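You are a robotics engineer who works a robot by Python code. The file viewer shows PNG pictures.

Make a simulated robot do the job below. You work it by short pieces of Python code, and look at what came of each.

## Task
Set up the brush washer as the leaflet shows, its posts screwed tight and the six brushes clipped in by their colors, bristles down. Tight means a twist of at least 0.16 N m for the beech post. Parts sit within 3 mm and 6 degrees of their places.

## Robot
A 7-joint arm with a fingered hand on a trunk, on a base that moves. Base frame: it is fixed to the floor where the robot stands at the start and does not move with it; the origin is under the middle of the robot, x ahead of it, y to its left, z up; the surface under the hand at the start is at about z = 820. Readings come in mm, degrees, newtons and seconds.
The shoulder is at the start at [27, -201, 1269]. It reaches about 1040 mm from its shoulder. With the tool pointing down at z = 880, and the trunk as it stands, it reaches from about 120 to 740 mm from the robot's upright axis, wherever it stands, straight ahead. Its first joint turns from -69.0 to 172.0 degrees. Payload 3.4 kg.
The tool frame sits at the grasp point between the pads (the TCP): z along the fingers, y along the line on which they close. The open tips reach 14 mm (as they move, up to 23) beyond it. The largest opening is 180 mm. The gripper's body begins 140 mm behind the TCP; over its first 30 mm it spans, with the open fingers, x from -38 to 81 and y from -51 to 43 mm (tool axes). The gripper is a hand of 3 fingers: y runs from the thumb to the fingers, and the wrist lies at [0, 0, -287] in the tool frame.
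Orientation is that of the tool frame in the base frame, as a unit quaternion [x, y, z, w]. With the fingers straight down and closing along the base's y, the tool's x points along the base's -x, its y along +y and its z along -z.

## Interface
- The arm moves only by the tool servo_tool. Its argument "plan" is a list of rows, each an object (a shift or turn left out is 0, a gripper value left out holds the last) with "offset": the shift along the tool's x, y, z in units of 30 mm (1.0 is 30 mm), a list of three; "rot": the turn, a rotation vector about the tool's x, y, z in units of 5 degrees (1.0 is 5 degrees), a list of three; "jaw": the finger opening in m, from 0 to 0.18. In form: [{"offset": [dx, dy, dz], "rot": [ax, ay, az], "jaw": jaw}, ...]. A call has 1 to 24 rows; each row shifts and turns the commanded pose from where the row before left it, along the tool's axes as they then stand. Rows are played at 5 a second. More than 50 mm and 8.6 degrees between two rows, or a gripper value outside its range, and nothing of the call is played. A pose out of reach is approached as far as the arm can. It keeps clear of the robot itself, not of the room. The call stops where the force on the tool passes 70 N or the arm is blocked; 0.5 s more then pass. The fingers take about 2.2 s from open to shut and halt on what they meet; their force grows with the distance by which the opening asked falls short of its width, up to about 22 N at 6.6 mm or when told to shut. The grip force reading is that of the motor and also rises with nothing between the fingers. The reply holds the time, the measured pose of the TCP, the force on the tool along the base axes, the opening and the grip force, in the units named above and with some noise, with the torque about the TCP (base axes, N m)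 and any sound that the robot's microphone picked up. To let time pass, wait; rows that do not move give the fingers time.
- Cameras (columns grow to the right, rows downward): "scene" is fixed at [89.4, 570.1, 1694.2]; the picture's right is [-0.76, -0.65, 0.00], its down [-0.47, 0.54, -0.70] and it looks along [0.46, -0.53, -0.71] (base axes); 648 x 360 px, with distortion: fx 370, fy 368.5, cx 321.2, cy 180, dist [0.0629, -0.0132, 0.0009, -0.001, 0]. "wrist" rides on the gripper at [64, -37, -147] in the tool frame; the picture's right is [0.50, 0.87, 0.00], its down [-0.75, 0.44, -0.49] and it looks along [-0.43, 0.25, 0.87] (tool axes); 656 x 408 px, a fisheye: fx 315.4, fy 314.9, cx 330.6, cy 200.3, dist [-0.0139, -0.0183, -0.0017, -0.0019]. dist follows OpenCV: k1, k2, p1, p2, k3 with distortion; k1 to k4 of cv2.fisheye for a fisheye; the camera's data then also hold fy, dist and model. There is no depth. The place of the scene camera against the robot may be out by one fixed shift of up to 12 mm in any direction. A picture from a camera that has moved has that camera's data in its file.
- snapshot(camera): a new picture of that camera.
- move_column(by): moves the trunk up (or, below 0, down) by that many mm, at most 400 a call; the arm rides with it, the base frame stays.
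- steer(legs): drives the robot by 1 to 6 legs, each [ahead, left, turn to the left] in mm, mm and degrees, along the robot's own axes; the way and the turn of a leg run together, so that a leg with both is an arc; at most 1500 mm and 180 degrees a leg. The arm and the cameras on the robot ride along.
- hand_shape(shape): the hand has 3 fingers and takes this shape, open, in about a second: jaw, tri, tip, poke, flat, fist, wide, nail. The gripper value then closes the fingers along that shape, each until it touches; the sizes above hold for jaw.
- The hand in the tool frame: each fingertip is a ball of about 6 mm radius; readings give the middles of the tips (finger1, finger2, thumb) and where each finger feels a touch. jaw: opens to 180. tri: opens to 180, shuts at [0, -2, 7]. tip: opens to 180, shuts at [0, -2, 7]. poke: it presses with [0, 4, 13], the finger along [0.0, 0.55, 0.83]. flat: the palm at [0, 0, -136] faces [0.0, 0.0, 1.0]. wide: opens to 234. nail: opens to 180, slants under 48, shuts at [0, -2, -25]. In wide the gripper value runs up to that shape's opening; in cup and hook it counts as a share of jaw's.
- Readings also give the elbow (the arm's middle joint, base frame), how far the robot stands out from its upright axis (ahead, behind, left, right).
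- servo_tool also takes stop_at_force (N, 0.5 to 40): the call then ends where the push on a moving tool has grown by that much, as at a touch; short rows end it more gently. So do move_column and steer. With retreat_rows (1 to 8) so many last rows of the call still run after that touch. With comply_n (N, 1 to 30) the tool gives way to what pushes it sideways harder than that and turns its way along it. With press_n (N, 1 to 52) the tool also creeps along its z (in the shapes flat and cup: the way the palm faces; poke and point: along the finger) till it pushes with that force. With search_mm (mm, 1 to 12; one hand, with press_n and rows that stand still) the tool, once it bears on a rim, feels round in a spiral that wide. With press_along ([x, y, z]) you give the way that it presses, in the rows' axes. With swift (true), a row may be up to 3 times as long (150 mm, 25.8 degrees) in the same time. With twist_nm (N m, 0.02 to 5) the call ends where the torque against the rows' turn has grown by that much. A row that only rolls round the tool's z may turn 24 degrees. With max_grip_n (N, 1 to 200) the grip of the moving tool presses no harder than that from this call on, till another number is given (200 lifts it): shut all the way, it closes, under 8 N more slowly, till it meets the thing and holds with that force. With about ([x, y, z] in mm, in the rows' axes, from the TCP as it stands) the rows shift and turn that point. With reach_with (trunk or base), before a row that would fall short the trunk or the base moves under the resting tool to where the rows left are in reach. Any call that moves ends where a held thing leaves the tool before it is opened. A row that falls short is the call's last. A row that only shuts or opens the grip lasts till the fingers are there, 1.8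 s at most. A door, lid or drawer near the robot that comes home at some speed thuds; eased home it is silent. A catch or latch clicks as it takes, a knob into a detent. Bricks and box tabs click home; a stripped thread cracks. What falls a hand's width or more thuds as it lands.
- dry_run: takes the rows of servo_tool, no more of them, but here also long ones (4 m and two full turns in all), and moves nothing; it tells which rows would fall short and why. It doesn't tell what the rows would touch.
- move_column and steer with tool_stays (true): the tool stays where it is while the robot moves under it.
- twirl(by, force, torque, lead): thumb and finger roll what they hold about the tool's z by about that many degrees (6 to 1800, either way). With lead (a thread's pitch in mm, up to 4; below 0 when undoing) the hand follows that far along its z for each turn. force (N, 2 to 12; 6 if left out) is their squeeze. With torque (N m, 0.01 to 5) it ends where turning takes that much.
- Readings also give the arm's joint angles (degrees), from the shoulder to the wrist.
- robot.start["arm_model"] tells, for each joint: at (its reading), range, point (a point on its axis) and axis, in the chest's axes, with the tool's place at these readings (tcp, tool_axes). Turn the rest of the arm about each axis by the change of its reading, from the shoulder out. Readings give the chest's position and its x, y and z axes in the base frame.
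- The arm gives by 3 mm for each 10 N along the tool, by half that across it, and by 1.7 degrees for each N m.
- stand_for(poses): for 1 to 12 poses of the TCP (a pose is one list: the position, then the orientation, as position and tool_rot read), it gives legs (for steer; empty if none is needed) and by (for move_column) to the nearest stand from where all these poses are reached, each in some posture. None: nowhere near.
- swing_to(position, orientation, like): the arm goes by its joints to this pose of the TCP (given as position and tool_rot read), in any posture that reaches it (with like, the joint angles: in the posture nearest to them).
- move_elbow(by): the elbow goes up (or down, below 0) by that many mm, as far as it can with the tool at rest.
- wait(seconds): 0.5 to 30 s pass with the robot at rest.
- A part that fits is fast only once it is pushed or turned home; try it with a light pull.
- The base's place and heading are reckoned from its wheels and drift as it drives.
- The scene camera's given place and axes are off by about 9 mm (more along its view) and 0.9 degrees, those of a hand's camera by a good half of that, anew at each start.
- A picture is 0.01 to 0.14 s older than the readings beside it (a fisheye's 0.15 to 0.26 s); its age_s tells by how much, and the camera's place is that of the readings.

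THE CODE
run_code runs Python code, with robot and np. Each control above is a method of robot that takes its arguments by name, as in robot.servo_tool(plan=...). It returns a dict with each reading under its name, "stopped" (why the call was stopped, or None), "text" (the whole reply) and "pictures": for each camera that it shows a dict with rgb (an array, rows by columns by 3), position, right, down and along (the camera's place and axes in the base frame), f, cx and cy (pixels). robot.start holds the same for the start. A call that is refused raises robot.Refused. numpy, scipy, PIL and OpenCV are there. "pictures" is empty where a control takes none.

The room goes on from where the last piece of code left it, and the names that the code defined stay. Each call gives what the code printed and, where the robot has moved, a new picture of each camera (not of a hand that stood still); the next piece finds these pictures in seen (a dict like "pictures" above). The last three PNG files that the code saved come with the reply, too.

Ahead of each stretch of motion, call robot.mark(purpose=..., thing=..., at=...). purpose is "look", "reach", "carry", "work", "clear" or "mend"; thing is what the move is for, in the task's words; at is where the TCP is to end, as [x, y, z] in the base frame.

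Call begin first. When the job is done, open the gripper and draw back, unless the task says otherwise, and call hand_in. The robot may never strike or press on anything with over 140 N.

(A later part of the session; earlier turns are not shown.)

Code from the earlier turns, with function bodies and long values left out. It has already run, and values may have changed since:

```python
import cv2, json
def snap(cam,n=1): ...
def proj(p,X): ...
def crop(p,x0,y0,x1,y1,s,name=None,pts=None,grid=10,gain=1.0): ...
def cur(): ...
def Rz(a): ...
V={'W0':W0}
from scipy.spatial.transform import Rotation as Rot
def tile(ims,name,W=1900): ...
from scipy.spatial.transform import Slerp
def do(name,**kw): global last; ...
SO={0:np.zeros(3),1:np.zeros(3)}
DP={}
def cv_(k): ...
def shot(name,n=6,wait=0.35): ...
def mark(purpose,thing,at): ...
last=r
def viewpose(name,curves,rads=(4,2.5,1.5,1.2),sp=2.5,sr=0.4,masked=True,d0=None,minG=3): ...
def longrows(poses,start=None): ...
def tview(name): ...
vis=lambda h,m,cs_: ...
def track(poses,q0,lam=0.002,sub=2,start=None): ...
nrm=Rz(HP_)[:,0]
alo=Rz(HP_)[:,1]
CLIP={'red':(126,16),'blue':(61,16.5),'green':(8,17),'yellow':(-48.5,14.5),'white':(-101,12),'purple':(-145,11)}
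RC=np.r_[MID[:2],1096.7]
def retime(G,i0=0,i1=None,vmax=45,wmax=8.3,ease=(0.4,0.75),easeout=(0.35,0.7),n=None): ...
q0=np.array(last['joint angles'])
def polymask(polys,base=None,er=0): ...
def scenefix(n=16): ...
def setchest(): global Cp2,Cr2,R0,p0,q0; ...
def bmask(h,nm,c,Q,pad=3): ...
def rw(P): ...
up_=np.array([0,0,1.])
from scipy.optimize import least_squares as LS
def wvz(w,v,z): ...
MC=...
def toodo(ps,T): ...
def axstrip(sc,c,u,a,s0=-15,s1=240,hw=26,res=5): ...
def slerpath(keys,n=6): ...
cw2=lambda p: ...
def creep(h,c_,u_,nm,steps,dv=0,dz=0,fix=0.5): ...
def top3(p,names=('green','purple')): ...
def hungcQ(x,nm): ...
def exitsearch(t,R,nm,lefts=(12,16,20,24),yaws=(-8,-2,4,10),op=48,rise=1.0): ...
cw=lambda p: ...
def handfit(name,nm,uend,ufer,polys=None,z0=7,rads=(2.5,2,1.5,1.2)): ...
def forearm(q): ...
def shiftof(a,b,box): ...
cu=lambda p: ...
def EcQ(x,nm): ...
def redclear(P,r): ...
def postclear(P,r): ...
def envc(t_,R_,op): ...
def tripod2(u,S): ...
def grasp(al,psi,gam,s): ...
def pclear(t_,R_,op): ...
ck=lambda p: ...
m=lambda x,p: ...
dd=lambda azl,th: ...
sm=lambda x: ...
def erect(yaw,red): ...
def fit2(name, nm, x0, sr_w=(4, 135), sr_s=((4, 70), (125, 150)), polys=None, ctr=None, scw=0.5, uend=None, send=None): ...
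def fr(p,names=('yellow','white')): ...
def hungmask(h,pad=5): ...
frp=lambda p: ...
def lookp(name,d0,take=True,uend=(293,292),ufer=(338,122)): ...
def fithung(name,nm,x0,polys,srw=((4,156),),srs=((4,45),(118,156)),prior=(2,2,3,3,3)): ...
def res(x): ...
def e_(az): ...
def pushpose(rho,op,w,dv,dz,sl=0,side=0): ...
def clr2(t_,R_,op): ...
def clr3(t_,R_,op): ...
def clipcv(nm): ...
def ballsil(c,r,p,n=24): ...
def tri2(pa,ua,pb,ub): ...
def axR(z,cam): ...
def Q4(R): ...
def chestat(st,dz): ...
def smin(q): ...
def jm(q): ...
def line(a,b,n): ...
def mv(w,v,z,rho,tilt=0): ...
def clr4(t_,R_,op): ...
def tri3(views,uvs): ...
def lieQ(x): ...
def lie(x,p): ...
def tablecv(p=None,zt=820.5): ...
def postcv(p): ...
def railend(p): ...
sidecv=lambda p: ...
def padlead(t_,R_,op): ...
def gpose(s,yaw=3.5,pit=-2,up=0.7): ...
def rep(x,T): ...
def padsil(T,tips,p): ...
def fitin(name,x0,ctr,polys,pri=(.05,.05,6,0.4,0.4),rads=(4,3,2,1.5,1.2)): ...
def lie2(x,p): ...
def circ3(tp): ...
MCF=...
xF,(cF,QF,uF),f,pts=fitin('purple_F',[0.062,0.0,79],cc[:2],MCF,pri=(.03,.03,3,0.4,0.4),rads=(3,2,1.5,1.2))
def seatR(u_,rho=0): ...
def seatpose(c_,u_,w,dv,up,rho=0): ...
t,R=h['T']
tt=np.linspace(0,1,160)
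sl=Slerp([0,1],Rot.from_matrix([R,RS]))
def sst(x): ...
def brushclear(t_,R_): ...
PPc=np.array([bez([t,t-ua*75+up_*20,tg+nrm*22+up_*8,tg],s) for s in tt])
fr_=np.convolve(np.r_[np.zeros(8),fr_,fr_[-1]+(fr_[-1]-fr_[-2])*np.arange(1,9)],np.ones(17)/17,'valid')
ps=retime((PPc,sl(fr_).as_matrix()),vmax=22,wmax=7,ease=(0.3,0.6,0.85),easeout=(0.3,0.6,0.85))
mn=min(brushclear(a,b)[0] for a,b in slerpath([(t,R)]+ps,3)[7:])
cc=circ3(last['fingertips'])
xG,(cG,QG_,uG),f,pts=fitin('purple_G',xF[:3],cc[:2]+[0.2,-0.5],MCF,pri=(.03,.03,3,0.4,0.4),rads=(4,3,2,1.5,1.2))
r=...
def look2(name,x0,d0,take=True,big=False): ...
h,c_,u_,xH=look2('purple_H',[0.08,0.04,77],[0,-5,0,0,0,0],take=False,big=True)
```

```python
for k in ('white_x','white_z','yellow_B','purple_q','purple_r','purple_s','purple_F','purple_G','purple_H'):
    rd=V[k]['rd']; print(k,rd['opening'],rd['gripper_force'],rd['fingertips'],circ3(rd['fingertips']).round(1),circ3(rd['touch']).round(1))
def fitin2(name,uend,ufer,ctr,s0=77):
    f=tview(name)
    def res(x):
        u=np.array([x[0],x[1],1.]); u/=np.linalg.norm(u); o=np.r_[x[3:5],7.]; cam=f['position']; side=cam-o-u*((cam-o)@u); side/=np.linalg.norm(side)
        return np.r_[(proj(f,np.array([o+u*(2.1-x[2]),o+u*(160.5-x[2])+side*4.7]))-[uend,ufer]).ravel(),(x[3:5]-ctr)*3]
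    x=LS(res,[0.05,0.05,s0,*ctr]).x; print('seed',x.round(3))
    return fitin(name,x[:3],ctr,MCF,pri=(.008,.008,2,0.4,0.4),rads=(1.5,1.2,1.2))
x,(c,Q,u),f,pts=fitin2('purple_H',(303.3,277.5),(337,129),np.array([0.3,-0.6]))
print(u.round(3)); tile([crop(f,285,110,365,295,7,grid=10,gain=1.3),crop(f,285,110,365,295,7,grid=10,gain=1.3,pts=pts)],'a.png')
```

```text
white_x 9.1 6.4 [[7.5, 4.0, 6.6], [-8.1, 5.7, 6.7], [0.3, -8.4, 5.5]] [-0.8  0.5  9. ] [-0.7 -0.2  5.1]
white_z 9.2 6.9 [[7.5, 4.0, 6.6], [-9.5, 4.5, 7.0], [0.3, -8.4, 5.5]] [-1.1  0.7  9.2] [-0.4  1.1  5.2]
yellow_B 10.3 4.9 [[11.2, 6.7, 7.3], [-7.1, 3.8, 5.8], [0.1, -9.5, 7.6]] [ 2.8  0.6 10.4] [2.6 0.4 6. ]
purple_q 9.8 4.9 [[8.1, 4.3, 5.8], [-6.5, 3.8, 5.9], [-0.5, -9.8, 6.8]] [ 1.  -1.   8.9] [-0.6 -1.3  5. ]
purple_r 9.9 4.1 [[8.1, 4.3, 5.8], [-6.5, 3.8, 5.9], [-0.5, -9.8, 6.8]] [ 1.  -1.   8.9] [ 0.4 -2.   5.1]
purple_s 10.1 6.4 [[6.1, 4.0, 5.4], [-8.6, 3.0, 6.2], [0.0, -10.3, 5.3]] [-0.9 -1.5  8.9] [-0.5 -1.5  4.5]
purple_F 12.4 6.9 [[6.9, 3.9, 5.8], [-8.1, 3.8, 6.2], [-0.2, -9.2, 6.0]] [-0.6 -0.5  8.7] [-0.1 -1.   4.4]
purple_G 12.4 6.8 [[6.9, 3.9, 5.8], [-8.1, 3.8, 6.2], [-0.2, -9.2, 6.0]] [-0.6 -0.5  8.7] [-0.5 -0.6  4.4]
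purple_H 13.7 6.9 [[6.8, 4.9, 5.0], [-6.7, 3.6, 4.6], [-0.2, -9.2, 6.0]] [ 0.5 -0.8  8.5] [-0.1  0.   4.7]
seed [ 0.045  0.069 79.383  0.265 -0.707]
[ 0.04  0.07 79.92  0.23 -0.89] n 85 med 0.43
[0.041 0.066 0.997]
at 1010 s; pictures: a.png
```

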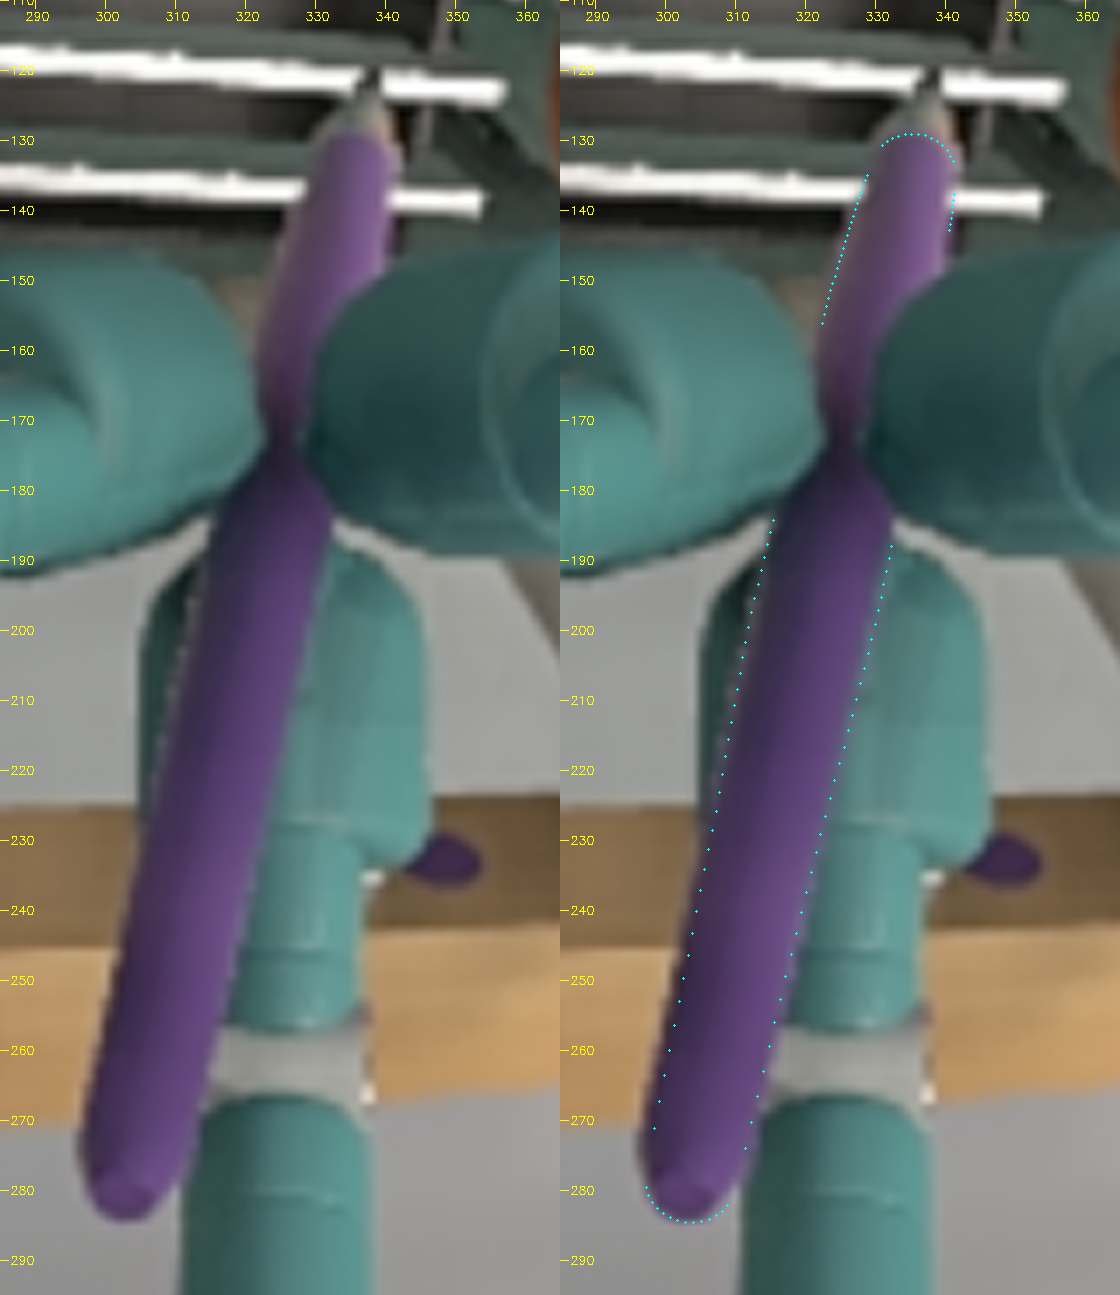

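```python
def spot(sc,uv,r=2):
    I=np.asarray(sc['rgb'],np.float32)[...,1]; x0,y0=int(round(uv[0])),int(round(uv[1])); W=I[y0-3:y0+4,x0-3:x0+4]; j,i=np.unravel_index(W.argmax(),W.shape); x0+=i-3; y0+=j-3
    W=I[y0-r:y0+r+1,x0-r:x0+r+1]; W=np.maximum(W-(W.max()+np.median(W))/2*0.85,0); Y,X=np.mgrid[-r:r+1,-r:r+1]; return np.array([x0+(W*X).sum()/W.sum(),y0+(W*Y).sum()/W.sum()])
ims=[]
for k in ('purple_q','purple_r','purple_s','purple_t','purple_u'):
    s_=V[k]['sc']; ims.append(crop(s_,352,2,378,70,13,grid=5,gain=1.4))
    print(k,spot(s_,(366,56)).round(2),'yellow ref',spot(s_,(346,61)).round(2),V[k]['rd']['position'])
tile(ims,'a.png')
P=wvz(22.5,CLIP['purple'][0],RC[2]-(162-102.7)); s_=V['purple_u']['sc']; print(proj(s_,P),[ (proj(s_,P+d)-proj(s_,P)).round(3) for d in (-nrm,alo,up_)])
```

```text
purple_q [366.32  58.55] yellow ref [346.33  60.66] [753.1, -469.6, 1129.5]
purple_r [366.24  57.55] yellow ref [346.23  60.8 ] [770.8, -471.6, 1130.4]
purple_s [364.42  55.75] yellow ref [346.08  60.86] [766.4, -469.8, 1131.1]
purple_t [364.19  55.6 ] yellow ref [345.76  60.93] [766.3, -469.7, 1130.6]
purple_u [364.37  55.58] yellow ref [345.85  60.95] [795.8, -477.3, 1121.5]
[[365.11175163  54.69707632]] [array([[0.212, 0.101]]), array([[-0.189,  0.093]]), array([[ 0.029, -0.268]])]
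at 1010 s; pictures: a.png
```

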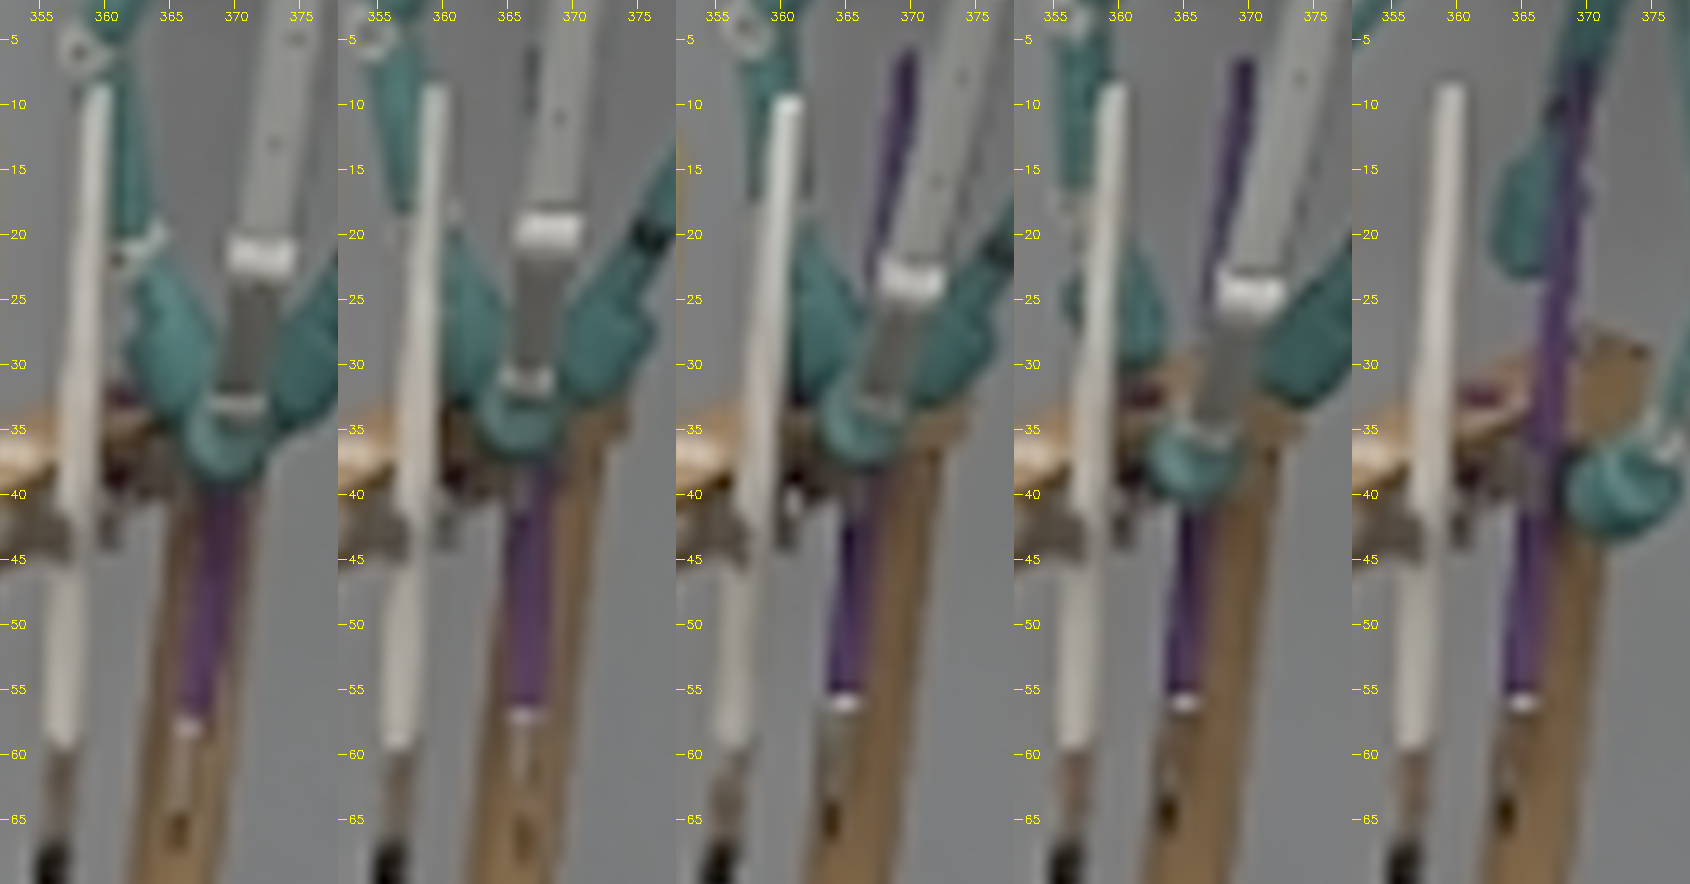

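```python
xH=x; c_=c-2*u; u_=u; t,R=h['T']; cW=t+R@c_; uW=R@u_; print((rw(cW)-[0,CLIP['purple'][0],RC[2]]).round(1),np.degrees([uW@nrm,-uW@alo]).round(1))
def ferpix(sc,cW,uW): return proj(sc,cW+uW*(162-102.7))[0]
cS,QS,uS=hungcQ([23.0,0.0,2.3,0.4,0.6],'purple'); OFFP=np.array([364.3,55.6])-ferpix(V['purple_u']['sc'],cS,-uS); print('pixel offset at seat',OFFP.round(2))
sc=V['purple_H']['sc']; pp=ferpix(sc,cW,uW)+OFFP; print('now predicted',pp.round(2),'seen',spot(sc,pp).round(2))
tg,Rg=seatpose(c_,u_,41,0,2.3,10); c1=tg+Rg@c_; sl=Slerp([0,1],Rot.from_matrix([R,Rg]))
A_=(0.04,0.13,0.28,0.48,0.68,0.85,0.96,1); B_=(0.08,0.26,0.48,0.69,0.86,0.96,1,1); d=c1-cW; da=nrm*(d@nrm)
ps=[(cW+da*a+(d-da)*b-sl(b).as_matrix()@c_,sl(b).as_matrix()) for a,b in zip(A_,B_)]
for a,b in ps[3:]+[seatpose(c_,u_,22,0,2.3,10)]: print(envc(a,b,10))
setchest(); Qq,e=track(toodo(ps+[seatpose(c_,u_,22,0,2.3,10)],(t,R)),q0); print(Qq[-2:].round(0),e)
rows=longrows(ps,(t,R)); print([round(np.linalg.norm(r_['rot'])*5,1) for r_ in rows]); print(robot.dry_run(plan=rows)['text'])
```

```text
[69.9 -8.8  4.5] [  0.5 -20.8]
pixel offset at seat [-1.01  1.57]
now predicted [372.09  60.01] seen [371.9  60. ]
{'blue': 161.7, 'rail': 7.9, 'green': 121.4, 'yellow': 78.6, 'white': 30.0, 'red': 224.0, 'ring': 216.1, 'post': 43.3}
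{'blue': 152.5, 'rail': 7.1, 'green': 112.3, 'yellow': 69.6, 'white': 25.4, 'red': 215.6, 'ring': 213.4, 'post': 41.8}
{'blue': 146.7, 'rail': 6.7, 'green': 106.3, 'yellow': 63.2, 'white': 23.1, 'red': 210.3, 'ring': 211.7, 'post': 40.6}
{'blue': 143.9, 'rail': 5.9, 'green': 103.3, 'yellow': 59.7, 'white': 22.5, 'red': 207.9, 'ring': 211.0, 'post': 39.8}
{'blue': 143.5, 'rail': 5.1, 'green': 102.8, 'yellow': 58.8, 'white': 22.6, 'red': 207.6, 'ring': 211.0, 'post': 39.4}
{'blue': 138.0, 'rail': 1.6, 'green': 95.1, 'yellow': 45.7, 'white': 12.1, 'red': 203.3, 'ring': 211.1, 'post': 32.6}
[[ 100.   23.  -77.   42. -102.  108.  129.]
 [ 101.   19.  -77.   33. -104.  106.  124.]] 0.0012451365890834049
[np.float64(1.7), np.float64(3.8), np.float64(4.7), np.float64(4.5), np.float64(3.6), np.float64(2.1), np.float64(0.9), np.float64(0.0)]
every row is in reach
fingertips at the last pose, as now bent (base frame): [[745.0, -459.0, 1125.0], [758.0, -465.0, 1126.0], [746.0, -474.0, 1125.0]]
at 1010 s; pictures: scene, wrist
```

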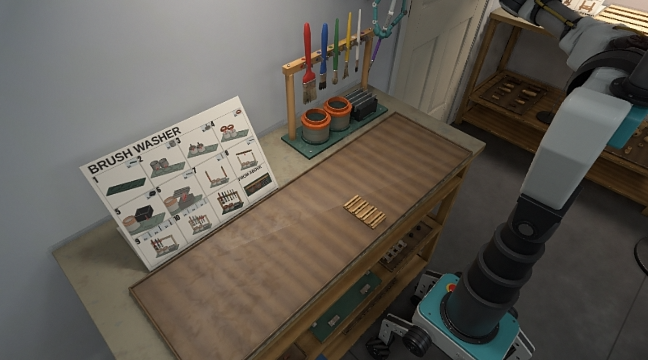

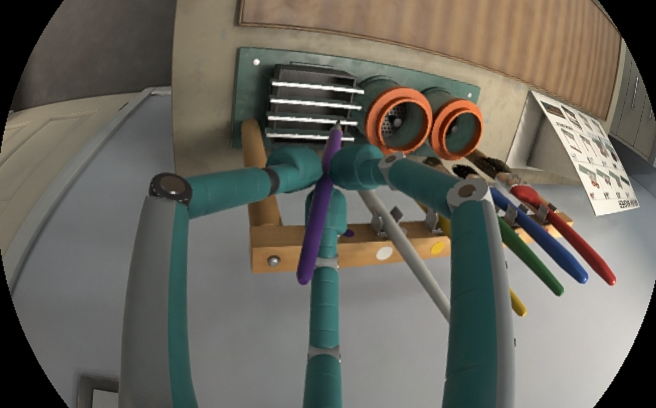

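```python
mark('mend','purple brush',toodo(ps,(t,R))[-1][0])
r=do('servo_tool',plan=rows)
def look3(name,x0,d0,take=True,seed=None):
    if take:
        shot(name,14,wait=0.5); sc=scenefix(24); sc['position']=np.array(V['green_a']['sc']['position']); V[name]['sc']=sc
    sc=V[name]['sc']; rd=V[name]['rd']; cc=circ3(rd['fingertips']); tc=circ3(rd['touch']) if all(q is not None for q in rd.get('touch',[None])) else cc
    ctr=(cc[:2]*2+tc[:2])/3; print('tips circle',cc.round(1),'touch',tc.round(1))
    x,(c,Q,u),f,pts=fitin2(name,*seed,ctr) if seed else fitin(name,x0[:3],ctr,MCF,pri=(.015,.02,2,0.4,0.4),rads=(2.5,2,1.5,1.2)); c_=c-2*u
    DP[name]=np.array(d0,float); h=cv_(name); t,R=h['T']
    V[name]['mask']=polymask(MC+bmask(h,'purple',t+R@c,R@Q,pad=4)+hungmask(h,3))
    h=viewpose(name,frp,rads=(4,3,2,1.5,1.2),sp=5,sr=0.6,minG=5,d0=d0); t,R=h['T']; uW=R@u; cW=t+R@c_
    print('clip pt w,v,up',(rw(cW)-[0,CLIP['purple'][0],RC[2]]).round(1),'top toward me/left',np.degrees([uW@nrm,-uW@alo]).round(1),'TCP',(rw(t)-[0,CLIP['purple'][0],RC[2]]).round(1))
    pp=ferpix(sc,cW,uW)+OFFP; print('ferrule px predicted',pp.round(2),'seen',spot(sc,pp).round(2),'yellow ref',spot(sc,(346,61)).round(2))
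    tile([crop(h,245,100,425,310,5,grid=10,gain=1.3,pts=np.vstack([pts,vis(h,V[name]['mask'],frp(h))]+[proj(h,q) for q in clipcv('purple')])),crop(h,290,125,365,235,7,grid=10,gain=1.5),crop(sc,352,2,382,70,13,grid=5,gain=1.4)],'a.png'); return h,c_,u,x
h,c_,u_,xI=look3('purple_I',xH,DP['purple_H'])
```

```text
t 1012.8 stopped: None | pos [748.7, -465.6, 1131.2] z [ 0.009 -0.09  -0.996] y [ 0.421  0.904 -0.078] F [1.2, 0.7, 0.4] T [0.01, -0.04, 0.01] open 13.2 gf 7.1
   q [100.1, 23.4, -76.7, 44.2, -102.2, 108.2, 131.1] tips [[7.6, 5.6, 6.0], [-7.1, 4.8, 5.1], [-0.2, -9.2, 6.0]]
    {'touch': [[4.0, 1.9, 5.9], [-4.4, 2.2, 5.9], [-1.0, -4.8, 5.0]], "joints allow a turn about the tool's z of": [40.0, -300.0]}
scene shift [ 0.38 -1.5 ]
tips circle [ 0.5 -0.1  9.1] touch [-0.3 -0.1  4.7]
[ 0.02  0.04 79.39  0.11 -0.71] n 107 med 0.31
purple_I pose corr [-0.96 -4.22 -0.96  0.35 -0.45 -0.4 ]
clip pt w,v,up [42.2  0.4  2.3] top toward me/left [0.9 2. ] TCP [42.4  2.4 32.6]
ferrule px predicted [368.5   57.39] seen [368.01  58.  ] yellow ref [345.83  60.91]
at 1013 s; pictures: scene, wrist, a.png
```

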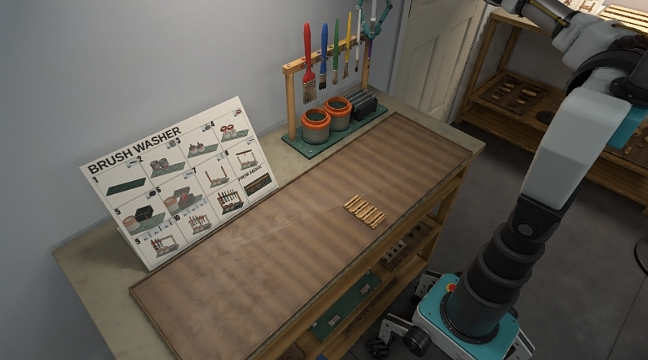

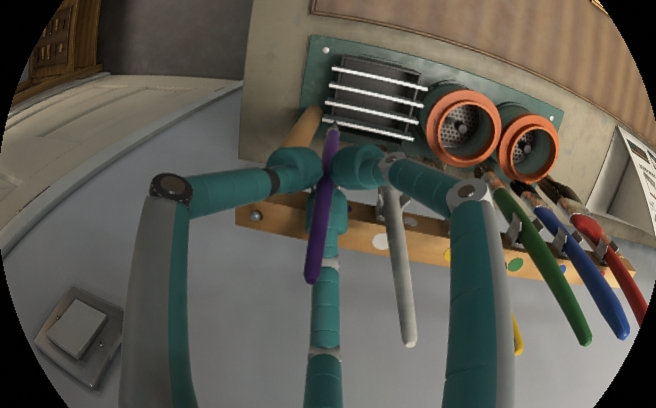

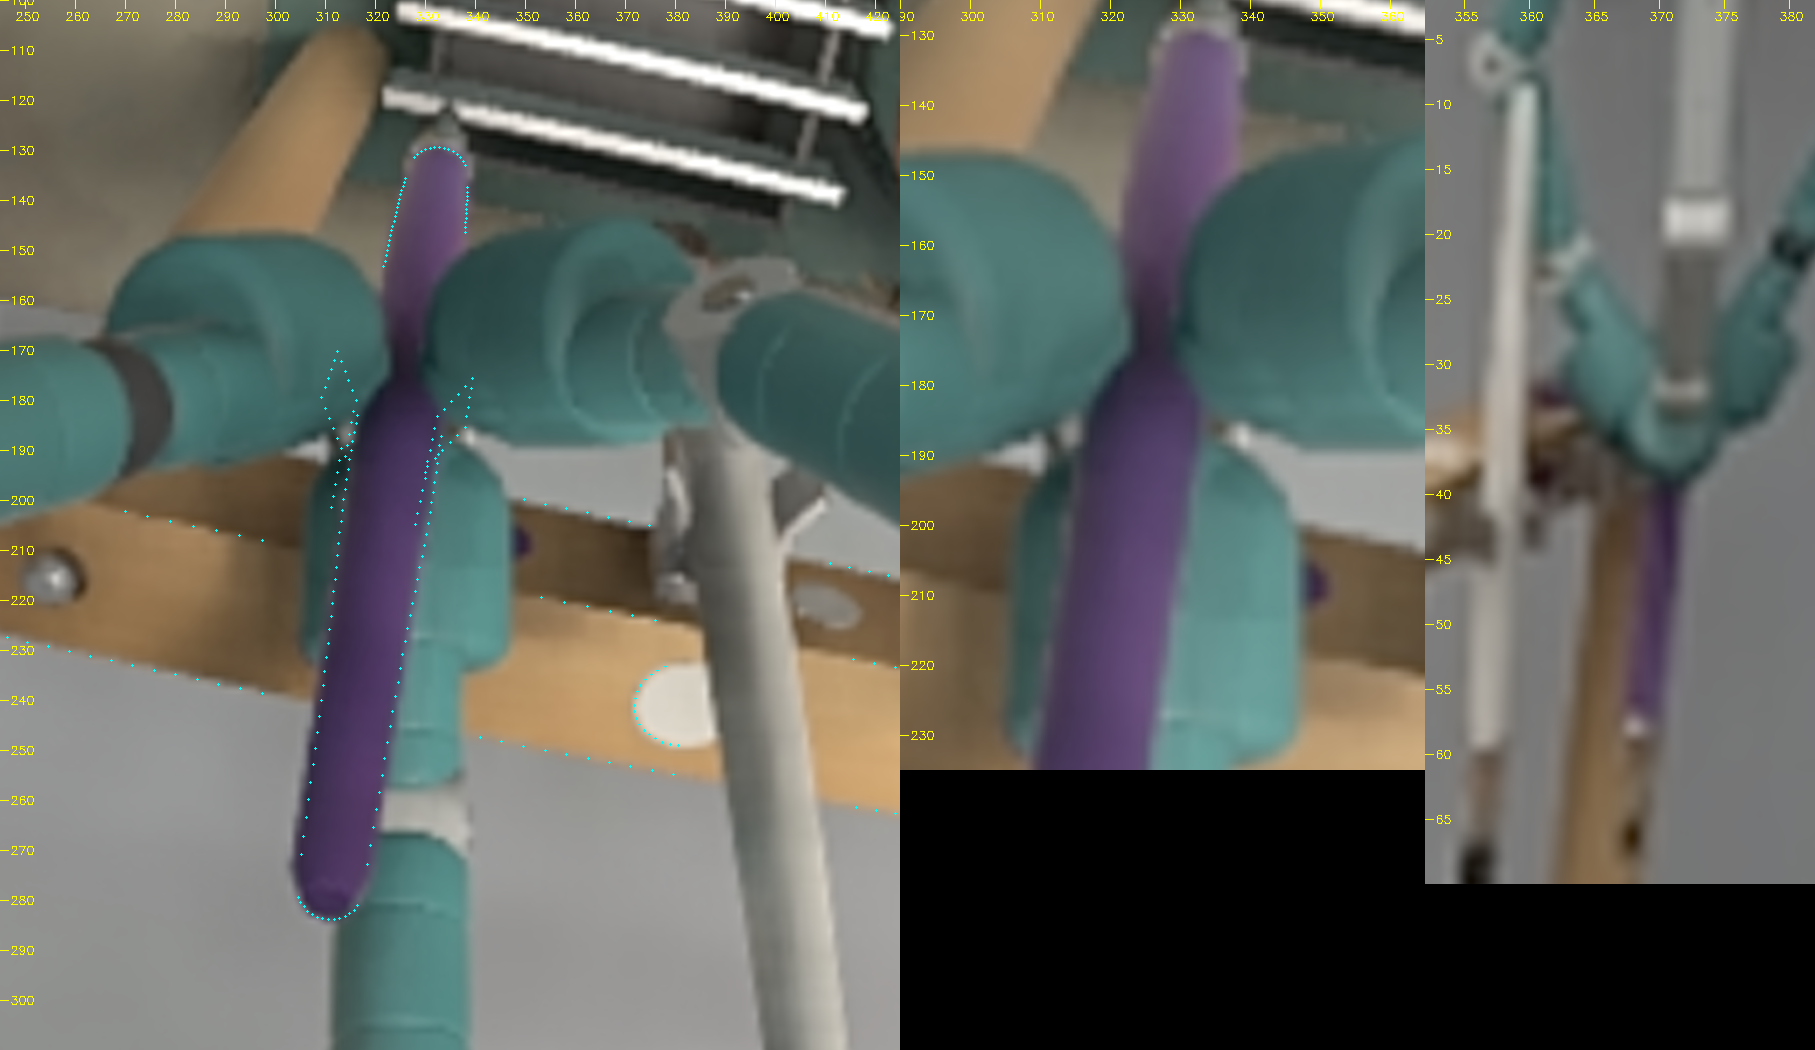

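```python
def ferline(sc,guess):
    I=np.asarray(sc['rgb'],np.float32); gx,gy=guess; ys=np.arange(int(round(gy))-12,int(round(gy))+5); xs=[]; tot=[]
    for y in ys:
        xc=gx+(gy-y)*0.115; X=np.arange(int(round(xc))-4,int(round(xc))+5); p=I[y,X]; pu=np.maximum(p[:,2]-p[:,1]-4,0); tot.append(pu.sum()); xs.append((pu*X).sum()/max(pu.sum(),1e-6))
    tot=np.array(tot); xs=np.array(xs); ref=np.median(tot[2:9]); k=np.polyfit(ys[:10],xs[:10],1)
    yend=ys[8]+0.5+np.clip(tot[9:]/ref,0,1).sum()
    dk=[]; 
    L=I.mean(2); x0,y0=int(round(gx-0.7)),int(round(gy+8.7)); W=L[y0-3:y0+4,x0-2:x0+3]; W=np.maximum(np.percentile(W,55)-8-W,0); Y,X=np.mgrid[-3:4,-2:3]
    return np.array([np.polyval(k,yend),yend]).round(2),round(k[0],3),np.array([x0+(W*X).sum()/W.sum(),y0+(W*Y).sum()/W.sum()]).round(2)
for k,g in (('purple_r',(366.2,57)),('purple_s',(364.6,55.8)),('purple_t',(364.6,55.8)),('purple_u',(364.6,55.8)),('purple_I',(368.2,57.8))):
    print(k,ferline(V[k]['sc'],g))
t,R=h['T']; cW=t+R@c_; uW=R@u_; su=V['purple_u']['sc']
for s in (160.5,197): print(s,'seat',proj(su,cS-uS*(s-102.7)).round(2),'now',proj(su,cW+uW*(s-102.7)).round(2))
```

```text
purple_r (array([366.67,  55.66]), np.float64(-0.001), array([366.2,  66.5]))
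purple_s (array([364.43,  54.97]), np.float64(-0.108), array([364.01,  64.94]))
purple_t (array([364.3 ,  54.88]), np.float64(-0.098), array([363.76,  64.49]))
purple_u (array([364.32,  54.71]), np.float64(-0.11), array([363.79,  64.46]))
purple_I (array([369.11,  56.64]), np.float64(-0.106), array([367.9 ,  66.23]))
160.5 seat [[365.36  53.63]] now [[369.56  55.42]]
197 seat [[364.33  63.18]] now [[368.54  64.87]]
at 1013 s; pictures: none, as the robot has not moved
```

```python
steps=[3,3.5,3,2.2,1.6,1.2,1,0.8,0.7,0.6,0.6,0.6]; print(42.2-sum(steps))
rows,ps=creep(h,c_,u_,'purple',steps,dv=-0.3,dz=0.0,fix=0.7)
mark('mend','purple brush',toodo(ps,h['T'])[-1][0])
r=do('servo_tool',plan=rows+[{}]*4,stop_at_force=1.5); print('heard:',r.get('heard'))
h,c_,u_,xJ=look3('purple_J',xI,DP['purple_I']); print(ferline(V['purple_J']['sc'],(364.8,55.9)))
```

```text
23.400000000000002
t 1016.2 stopped: None | pos [768.5, -468.8, 1131.4] z [-0.003 -0.067 -0.998] y [ 0.422  0.905 -0.062] F [0.3, -0.7, 1.7] T [0.03, -0.04, -0.01] open 13.2 gf 6.7
   q [100.9, 19.5, -76.9, 33.7, -102.8, 107.1, 125.0] tips [[6.6, 5.2, 5.2], [-7.3, 3.8, 5.5], [-0.2, -9.2, 6.0]]
    {'mean force': [0.03, -0.28, -0.06], 'touch': [[2.2, 3.3, 6.7], [-3.9, 2.3, 6.3], [-0.9, -4.9, 5.3]], "joints allow a turn about the tool's z of": [50.0, -290.0], 'heard': 'snap'}
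heard: snap
scene shift [ 0.41 -1.38]
tips circle [ 0.2 -0.6  8.6] touch [-0.3 -0.4  4.5]
[ 0.06  0.05 78.33  0.14 -0.7 ] n 101 med 0.4
purple_J pose corr [-0.8  -3.32 -1.31  0.41 -0.43 -0.47]
clip pt w,v,up [23.7  0.1  1.6] top toward me/left [-1.7 -0.7] TCP [22.7  0.8 32.9]
ferrule px predicted [364.61  56.22] seen [364.11  56.  ] yellow ref [346.1   60.86]
(array([364.21,  54.32]), np.float64(-0.125), array([363.52,  64.56]))
at 1016 s; pictures: scene, wrist, a.png
```

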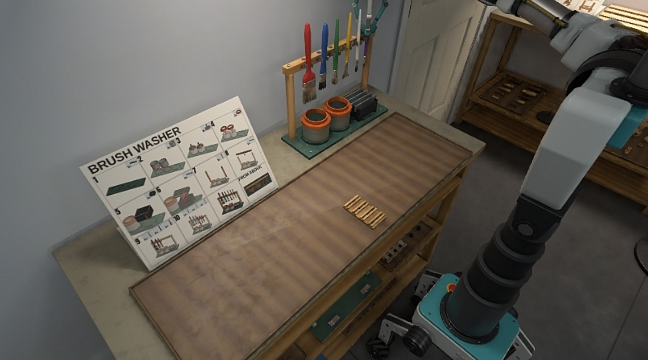

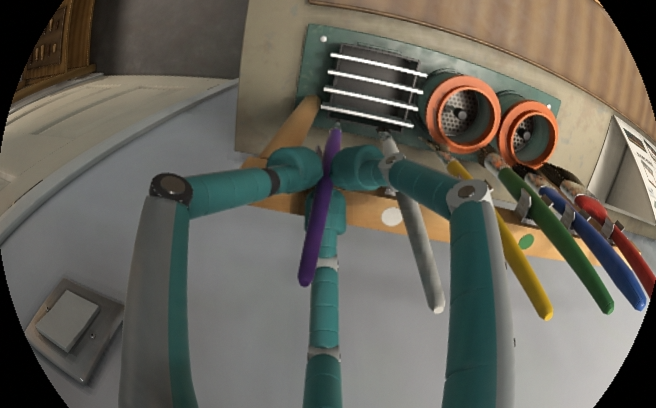

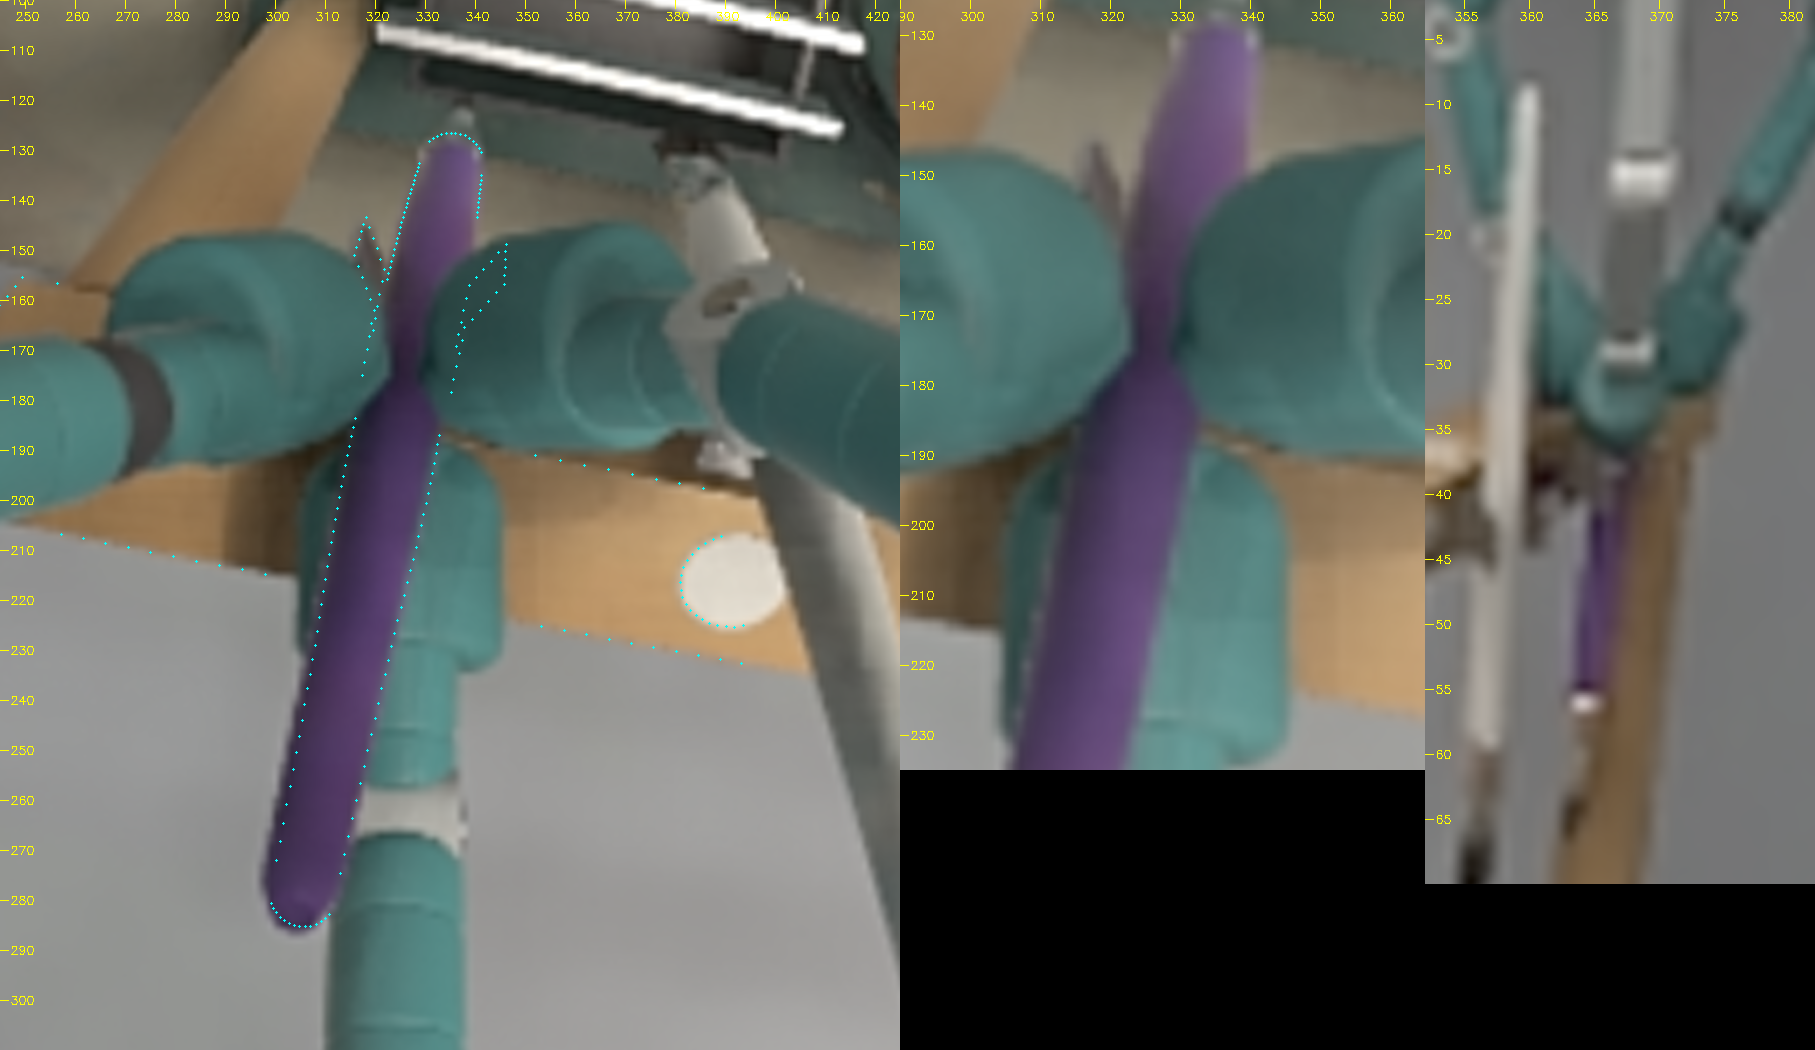

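```python
def scshift(a,b,box):
    A=np.asarray(a['rgb'],np.float32); B_=np.asarray(b['rgb'],np.float32); x0,y0,x1,y1=box; Y,X=np.mgrid[y0:y1,x0:x1].astype(np.float32)
    hp=lambda I:cv2.GaussianBlur(I,(0,0),0.8)-cv2.GaussianBlur(I,(0,0),3); A=hp(A); B_=hp(B_); d=np.zeros(2)
    gx=cv2.Sobel(A,cv2.CV_32F,1,0,ksize=1)/2; gy=cv2.Sobel(A,cv2.CV_32F,0,1,ksize=1)/2; J=np.stack([gx[y0:y1,x0:x1].ravel(),gy[y0:y1,x0:x1].ravel()],1)
    for _ in range(15): e=(cv2.remap(B_,X+np.float32(d[0]),Y+np.float32(d[1]),cv2.INTER_CUBIC)-A[y0:y1,x0:x1]).ravel(); d-=np.linalg.lstsq(J,e,rcond=None)[0]*0.8
    return d.round(2)
BOXES={'red top':(300,18,314,36),'green top':(331,13,342,28),'red tip':(300,88,320,106),'white tip':(351,62,361,75),'cup':(298,104,330,135),'rail end':(278,60,296,80)}
ref=V['purple_H']['sc']
for k in ('purple_s','purple_t','purple_w','purple_I','purple_J'): print(k,{n:scshift(ref,V[k]['sc'],b).tolist() for n,b in BOXES.items()})
r=robot.wait(seconds=1.5); last=r; print(r.get('mean force'),r['wrist_torque'],r.get('heard'),r['fingertips'],r.get('touch'))
s=snap('scene',16); print('now',{n:scshift(ref,s,b).tolist() for n,b in BOXES.items()})
```

```text
purple_s {'red top': [1.08, 0.78], 'green top': [1.1, 1.04], 'red tip': [-0.85, -0.11], 'white tip': [-0.67, -0.3], 'cup': [-0.04, -0.02], 'rail end': [0.07, 0.03]}
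purple_t {'red top': [0.01, 0.03], 'green top': [0.07, 0.03], 'red tip': [0.01, -0.02], 'white tip': [-0.0, -0.0], 'cup': [0.02, 0.02], 'rail end': [0.01, -0.01]}
purple_w {'red top': [-0.0, -0.01], 'green top': [0.04, -0.0], 'red tip': [0.02, 0.02], 'white tip': [-0.02, 0.02], 'cup': [-0.0, 0.01], 'rail end': [0.03, -0.0]}
purple_I {'red top': [-0.01, 0.02], 'green top': [0.04, 0.27], 'red tip': [0.01, 0.02], 'white tip': [-0.01, 0.02], 'cup': [0.0, -0.01], 'rail end': [-0.0, 0.02]}
purple_J {'red top': [0.42, 0.27], 'green top': [0.51, 0.72], 'red tip': [-0.27, -0.09], 'white tip': [-0.12, -0.14], 'cup': [0.0, -0.0], 'rail end': [0.03, -0.0]}
[-0.08, 0.18, 0.99] [-0.02, -0.03, -0.03] None [[6.6, 5.2, 5.2], [-8.0, 4.3, 6.2], [-0.2, -9.2, 6.0]] [[3.1, 3.7, 5.9], [-3.8, 1.9, 5.8], [-1.7, -5.2, 5.0]]
now {'red top': [0.55, 0.3], 'green top': [0.57, 0.89], 'red tip': [-0.38, -0.03], 'white tip': [-0.2, -0.11], 'cup': [0.0, -0.01], 'rail end': [0.03, 0.01]}
at 1018 s; pictures: scene, wrist
```

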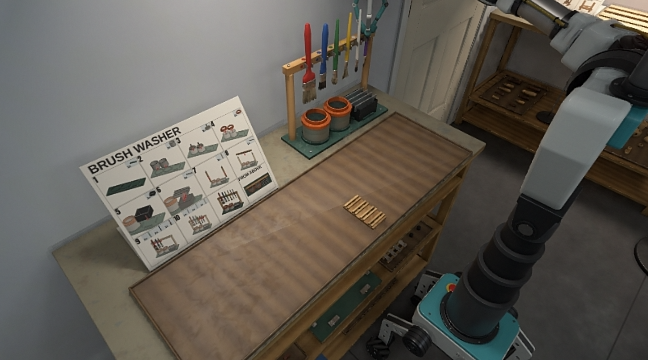

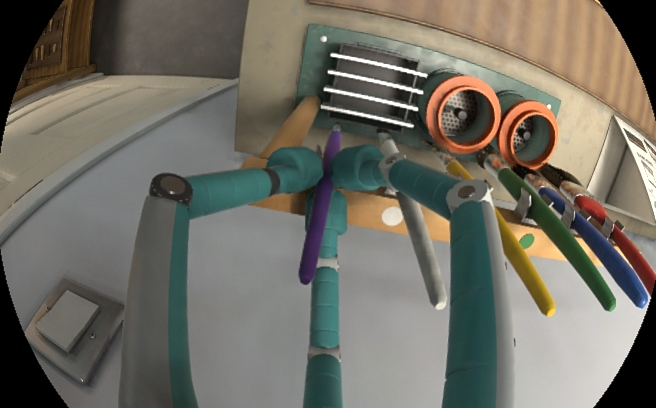

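```python
def rock(n=16):
    s=snap('scene',n); a=scshift(ref,s,BOXES['red top']); b=scshift(ref,s,BOXES['red tip']); return 'rock %.2f deg'%((a[0]-b[0])/1.93*2),a.tolist(),b.tolist()
t,R=h['T']; d=nrm*0.7+up_*0.7
mark('mend','purple brush',toodo([(t+d,R)],(t,R))[0][0]); P_J=cur()[0]
r=do('servo_tool',plan=longrows([(t+d*0.5,R),(t+d,R)],(t,R))+[{}]*7); print('heard:',r.get('heard'),'moved',(cur()[0]-P_J).round(1)); print(rock(),circ3(r['fingertips']).round(1),circ3(r['touch']).round(1))
```

```text
t 1019.6 stopped: None | pos [768.4, -469.1, 1132.0] z [-0.003 -0.067 -0.998] y [ 0.422  0.905 -0.062] F [0.3, -0.1, 0.8] T [0.0, 0.02, -0.01] open 12.8 gf 7.0
   q [101.0, 19.1, -76.9, 32.9, -102.9, 107.0, 124.6] tips [[7.0, 5.7, 6.1], [-6.8, 5.0, 6.2], [-0.2, -9.2, 6.0]]
    {'mean force': [-0.3, 0.04, 1.01], 'touch': [[4.2, 4.0, 6.3], [-3.7, 2.9, 6.3], [-1.3, -4.4, 5.3]], "joints allow a turn about the tool's z of": [50.0, -290.0]}
heard: None moved [-0.1 -0.3  0.6]
('rock 0.02 deg', [-0.0, -0.0], [-0.02, 0.02]) [ 0.4 -0.3  8.9] [0.7 0.3 5.1]
at 1020 s; pictures: scene, wrist
```

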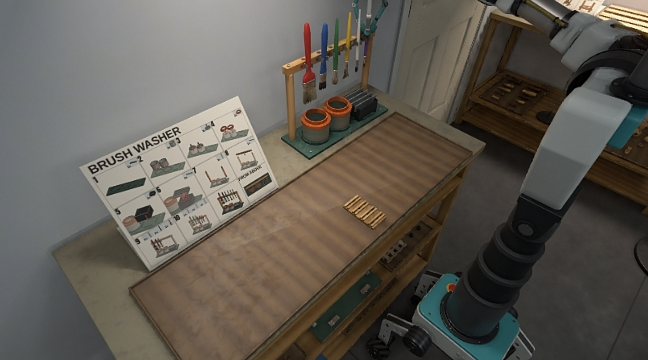

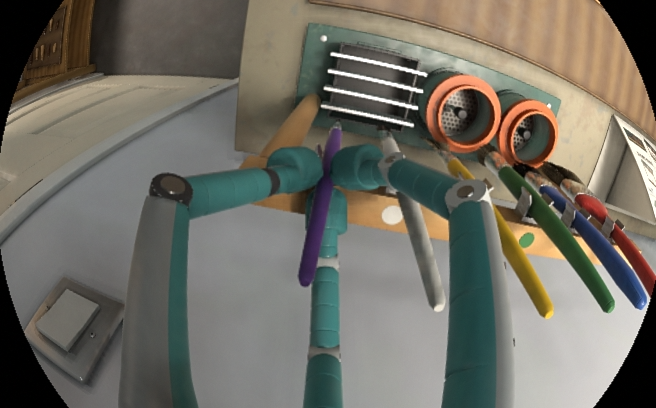

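```python
mark('clear','purple brush',cur()[0])
r=do('servo_tool',plan=[{}]*4,max_grip_n=3.5); print('heard:',r.get('heard'),rock())
F=np.array(r['mean force'])
if r.get('heard') is None and np.hypot(*F[:2])<0.7:
    r=do('servo_tool',plan=[{}]*5,max_grip_n=1.5); print('heard:',r.get('heard'),rock())
```

```text
t 1020.5 stopped: None | pos [768.6, -469.0, 1131.9] z [-0.003 -0.067 -0.998] y [ 0.422  0.905 -0.062] F [-0.4, 0.2, 1.5] T [-0.01, -0.01, 0.02] open 14.6 gf 4.0
   q [101.0, 19.1, -76.9, 33.0, -102.9, 107.0, 124.6] tips [[8.1, 4.7, 5.5], [-7.8, 5.5, 6.0], [0.4, -10.0, 5.1]]
    {'mean force': [-0.78, -0.23, 1.22], 'touch': [[4.4, 1.9, 5.9], [-3.9, 1.8, 5.6], [-1.1, -4.3, 4.8]], "joints allow a turn about the tool's z of": [50.0, -290.0]}
heard: None ('rock -0.01 deg', [-0.0, -0.0], [0.01, 0.03])
at 1021 s; pictures: scene, wrist
```

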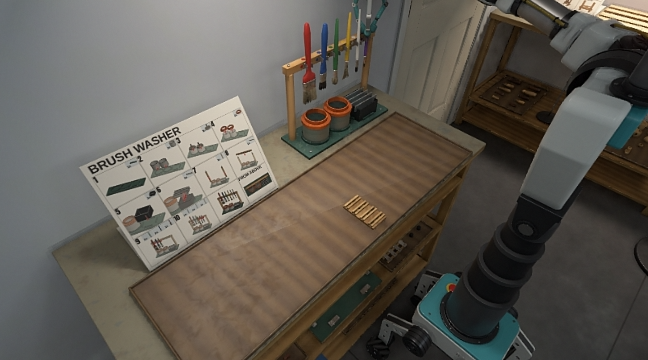

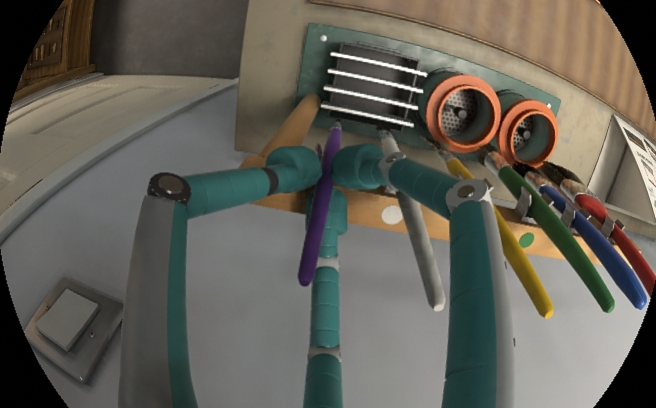

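```python
d=-nrm*0.15+up_*0.8
r=do('servo_tool',plan=longrows([(t+d*0.5,R),(t+d,R)],(t,R))+[{}]*6,max_grip_n=2.0); print('heard:',r.get('heard'),rock())
```

```text
t 1022.2 stopped: None | pos [768.9, -468.7, 1131.9] z [-0.003 -0.067 -0.998] y [ 0.422  0.905 -0.062] F [0.7, 0.4, 0.0] T [0.01, 0.02, 0.0] open 12.4 gf 1.6
   q [101.0, 19.1, -76.9, 32.9, -102.9, 107.0, 124.6] tips [[8.1, 4.7, 5.5], [-7.8, 5.5, 6.0], [0.3, -11.5, 6.5]]
    {'mean force': [-0.41, -0.05, 0.62], 'touch': [[4.3, 2.4, 7.0], [-2.9, 2.0, 7.2], [-0.2, -4.9, 5.6]], "joints allow a turn about the tool's z of": [50.0, -290.0]}
heard: None ('rock 0.03 deg', [0.02, -0.01], [-0.01, 0.05])
at 1022 s; pictures: scene, wrist
```

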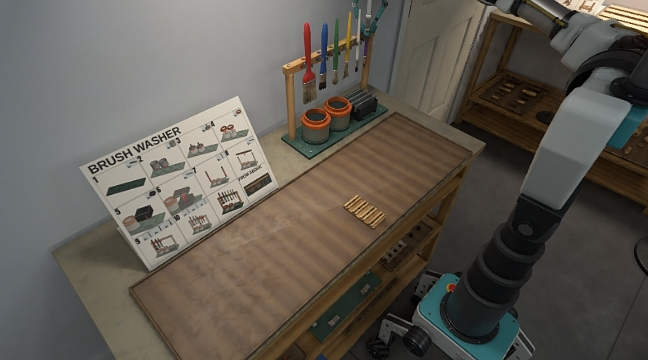

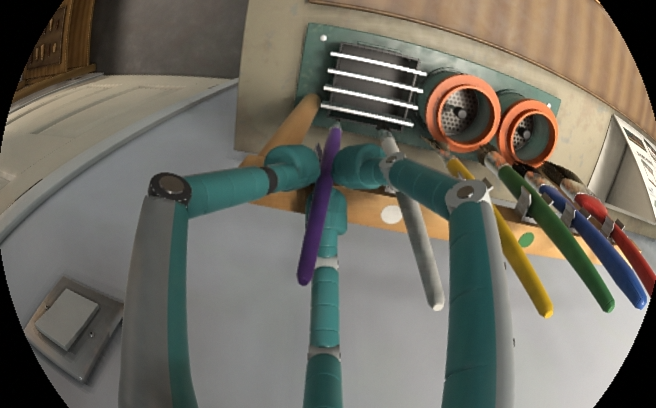

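```python
r=do('servo_tool',plan=[{}]*4,max_grip_n=1); print('heard:',r.get('heard'),rock())
F=np.array(r['mean force'])
if r.get('heard') is None and np.hypot(*F[:2])<0.9:
    r=do('servo_tool',plan=[{'jaw':0.013},{'jaw':0.018},{'jaw':0.028},{},{}]); print('heard:',r.get('heard'),rock())
    shot('purple_K',14,wait=0.6); sc=scenefix(24); sc['position']=np.array(V['green_a']['sc']['position']); V['purple_K']['sc']=sc; DP['purple_K']=DP['purple_J'].copy(); h=cv_('purple_K')
    print(ferline(sc,(364.6,55.8)),spot(sc,(364.5,56)))
    tile([crop(h,245,100,425,310,5,grid=10,gain=1.3),crop(sc,352,2,382,70,15,grid=5,gain=1.4)],'a.png')
```

```text
t 1023.5 stopped: None | pos [768.9, -468.7, 1131.7] z [-0.003 -0.067 -0.998] y [ 0.422  0.905 -0.062] F [0.2, 0.6, 0.1] T [0.03, -0.04, 0.0] open 10.8 gf 0.7
   q [101.0, 19.1, -76.9, 32.9, -102.9, 107.0, 124.6] tips [[9.2, 5.2, 7.5], [-9.4, 5.4, 7.0], [0.0, -11.3, 7.0]]
    {'mean force': [-0.18, -0.08, 0.41], 'touch': [[4.1, 2.5, 7.4], None, [-1.0, -5.7, 6.9]], "joints allow a turn about the tool's z of": [50.0, -290.0]}
heard: None ('rock -0.00 deg', [-0.0, -0.01], [0.0, -0.02])
t 1025.3 stopped: None | pos [770.4, -468.7, 1131.2] z [-0.003 -0.067 -0.998] y [ 0.422  0.905 -0.062] F [0.4, -0.3, 0.8] T [0.01, 0.0, 0.0] open 26.5 gf 0.1
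   q [101.0, 19.1, -76.9, 32.9, -102.9, 107.0, 124.6] tips [[16.6, 10.1, 7.5], [-18.0, 10.5, 7.9], [0.0, -19.7, 7.9]]
    {'mean force': [-0.06, 0.12, 0.15], "joints allow a turn about the tool's z of": [50.0, -290.0]}
heard: None ('rock 0.01 deg', [0.02, 0.02], [0.01, -0.0])
scene shift [ 0.34 -1.54]
(array([364.33,  54.33]), np.float64(-0.113), array([363.78,  64.27])) [363.68847742  56.01974105]
at 1025 s; pictures: scene, wrist, a.png
```

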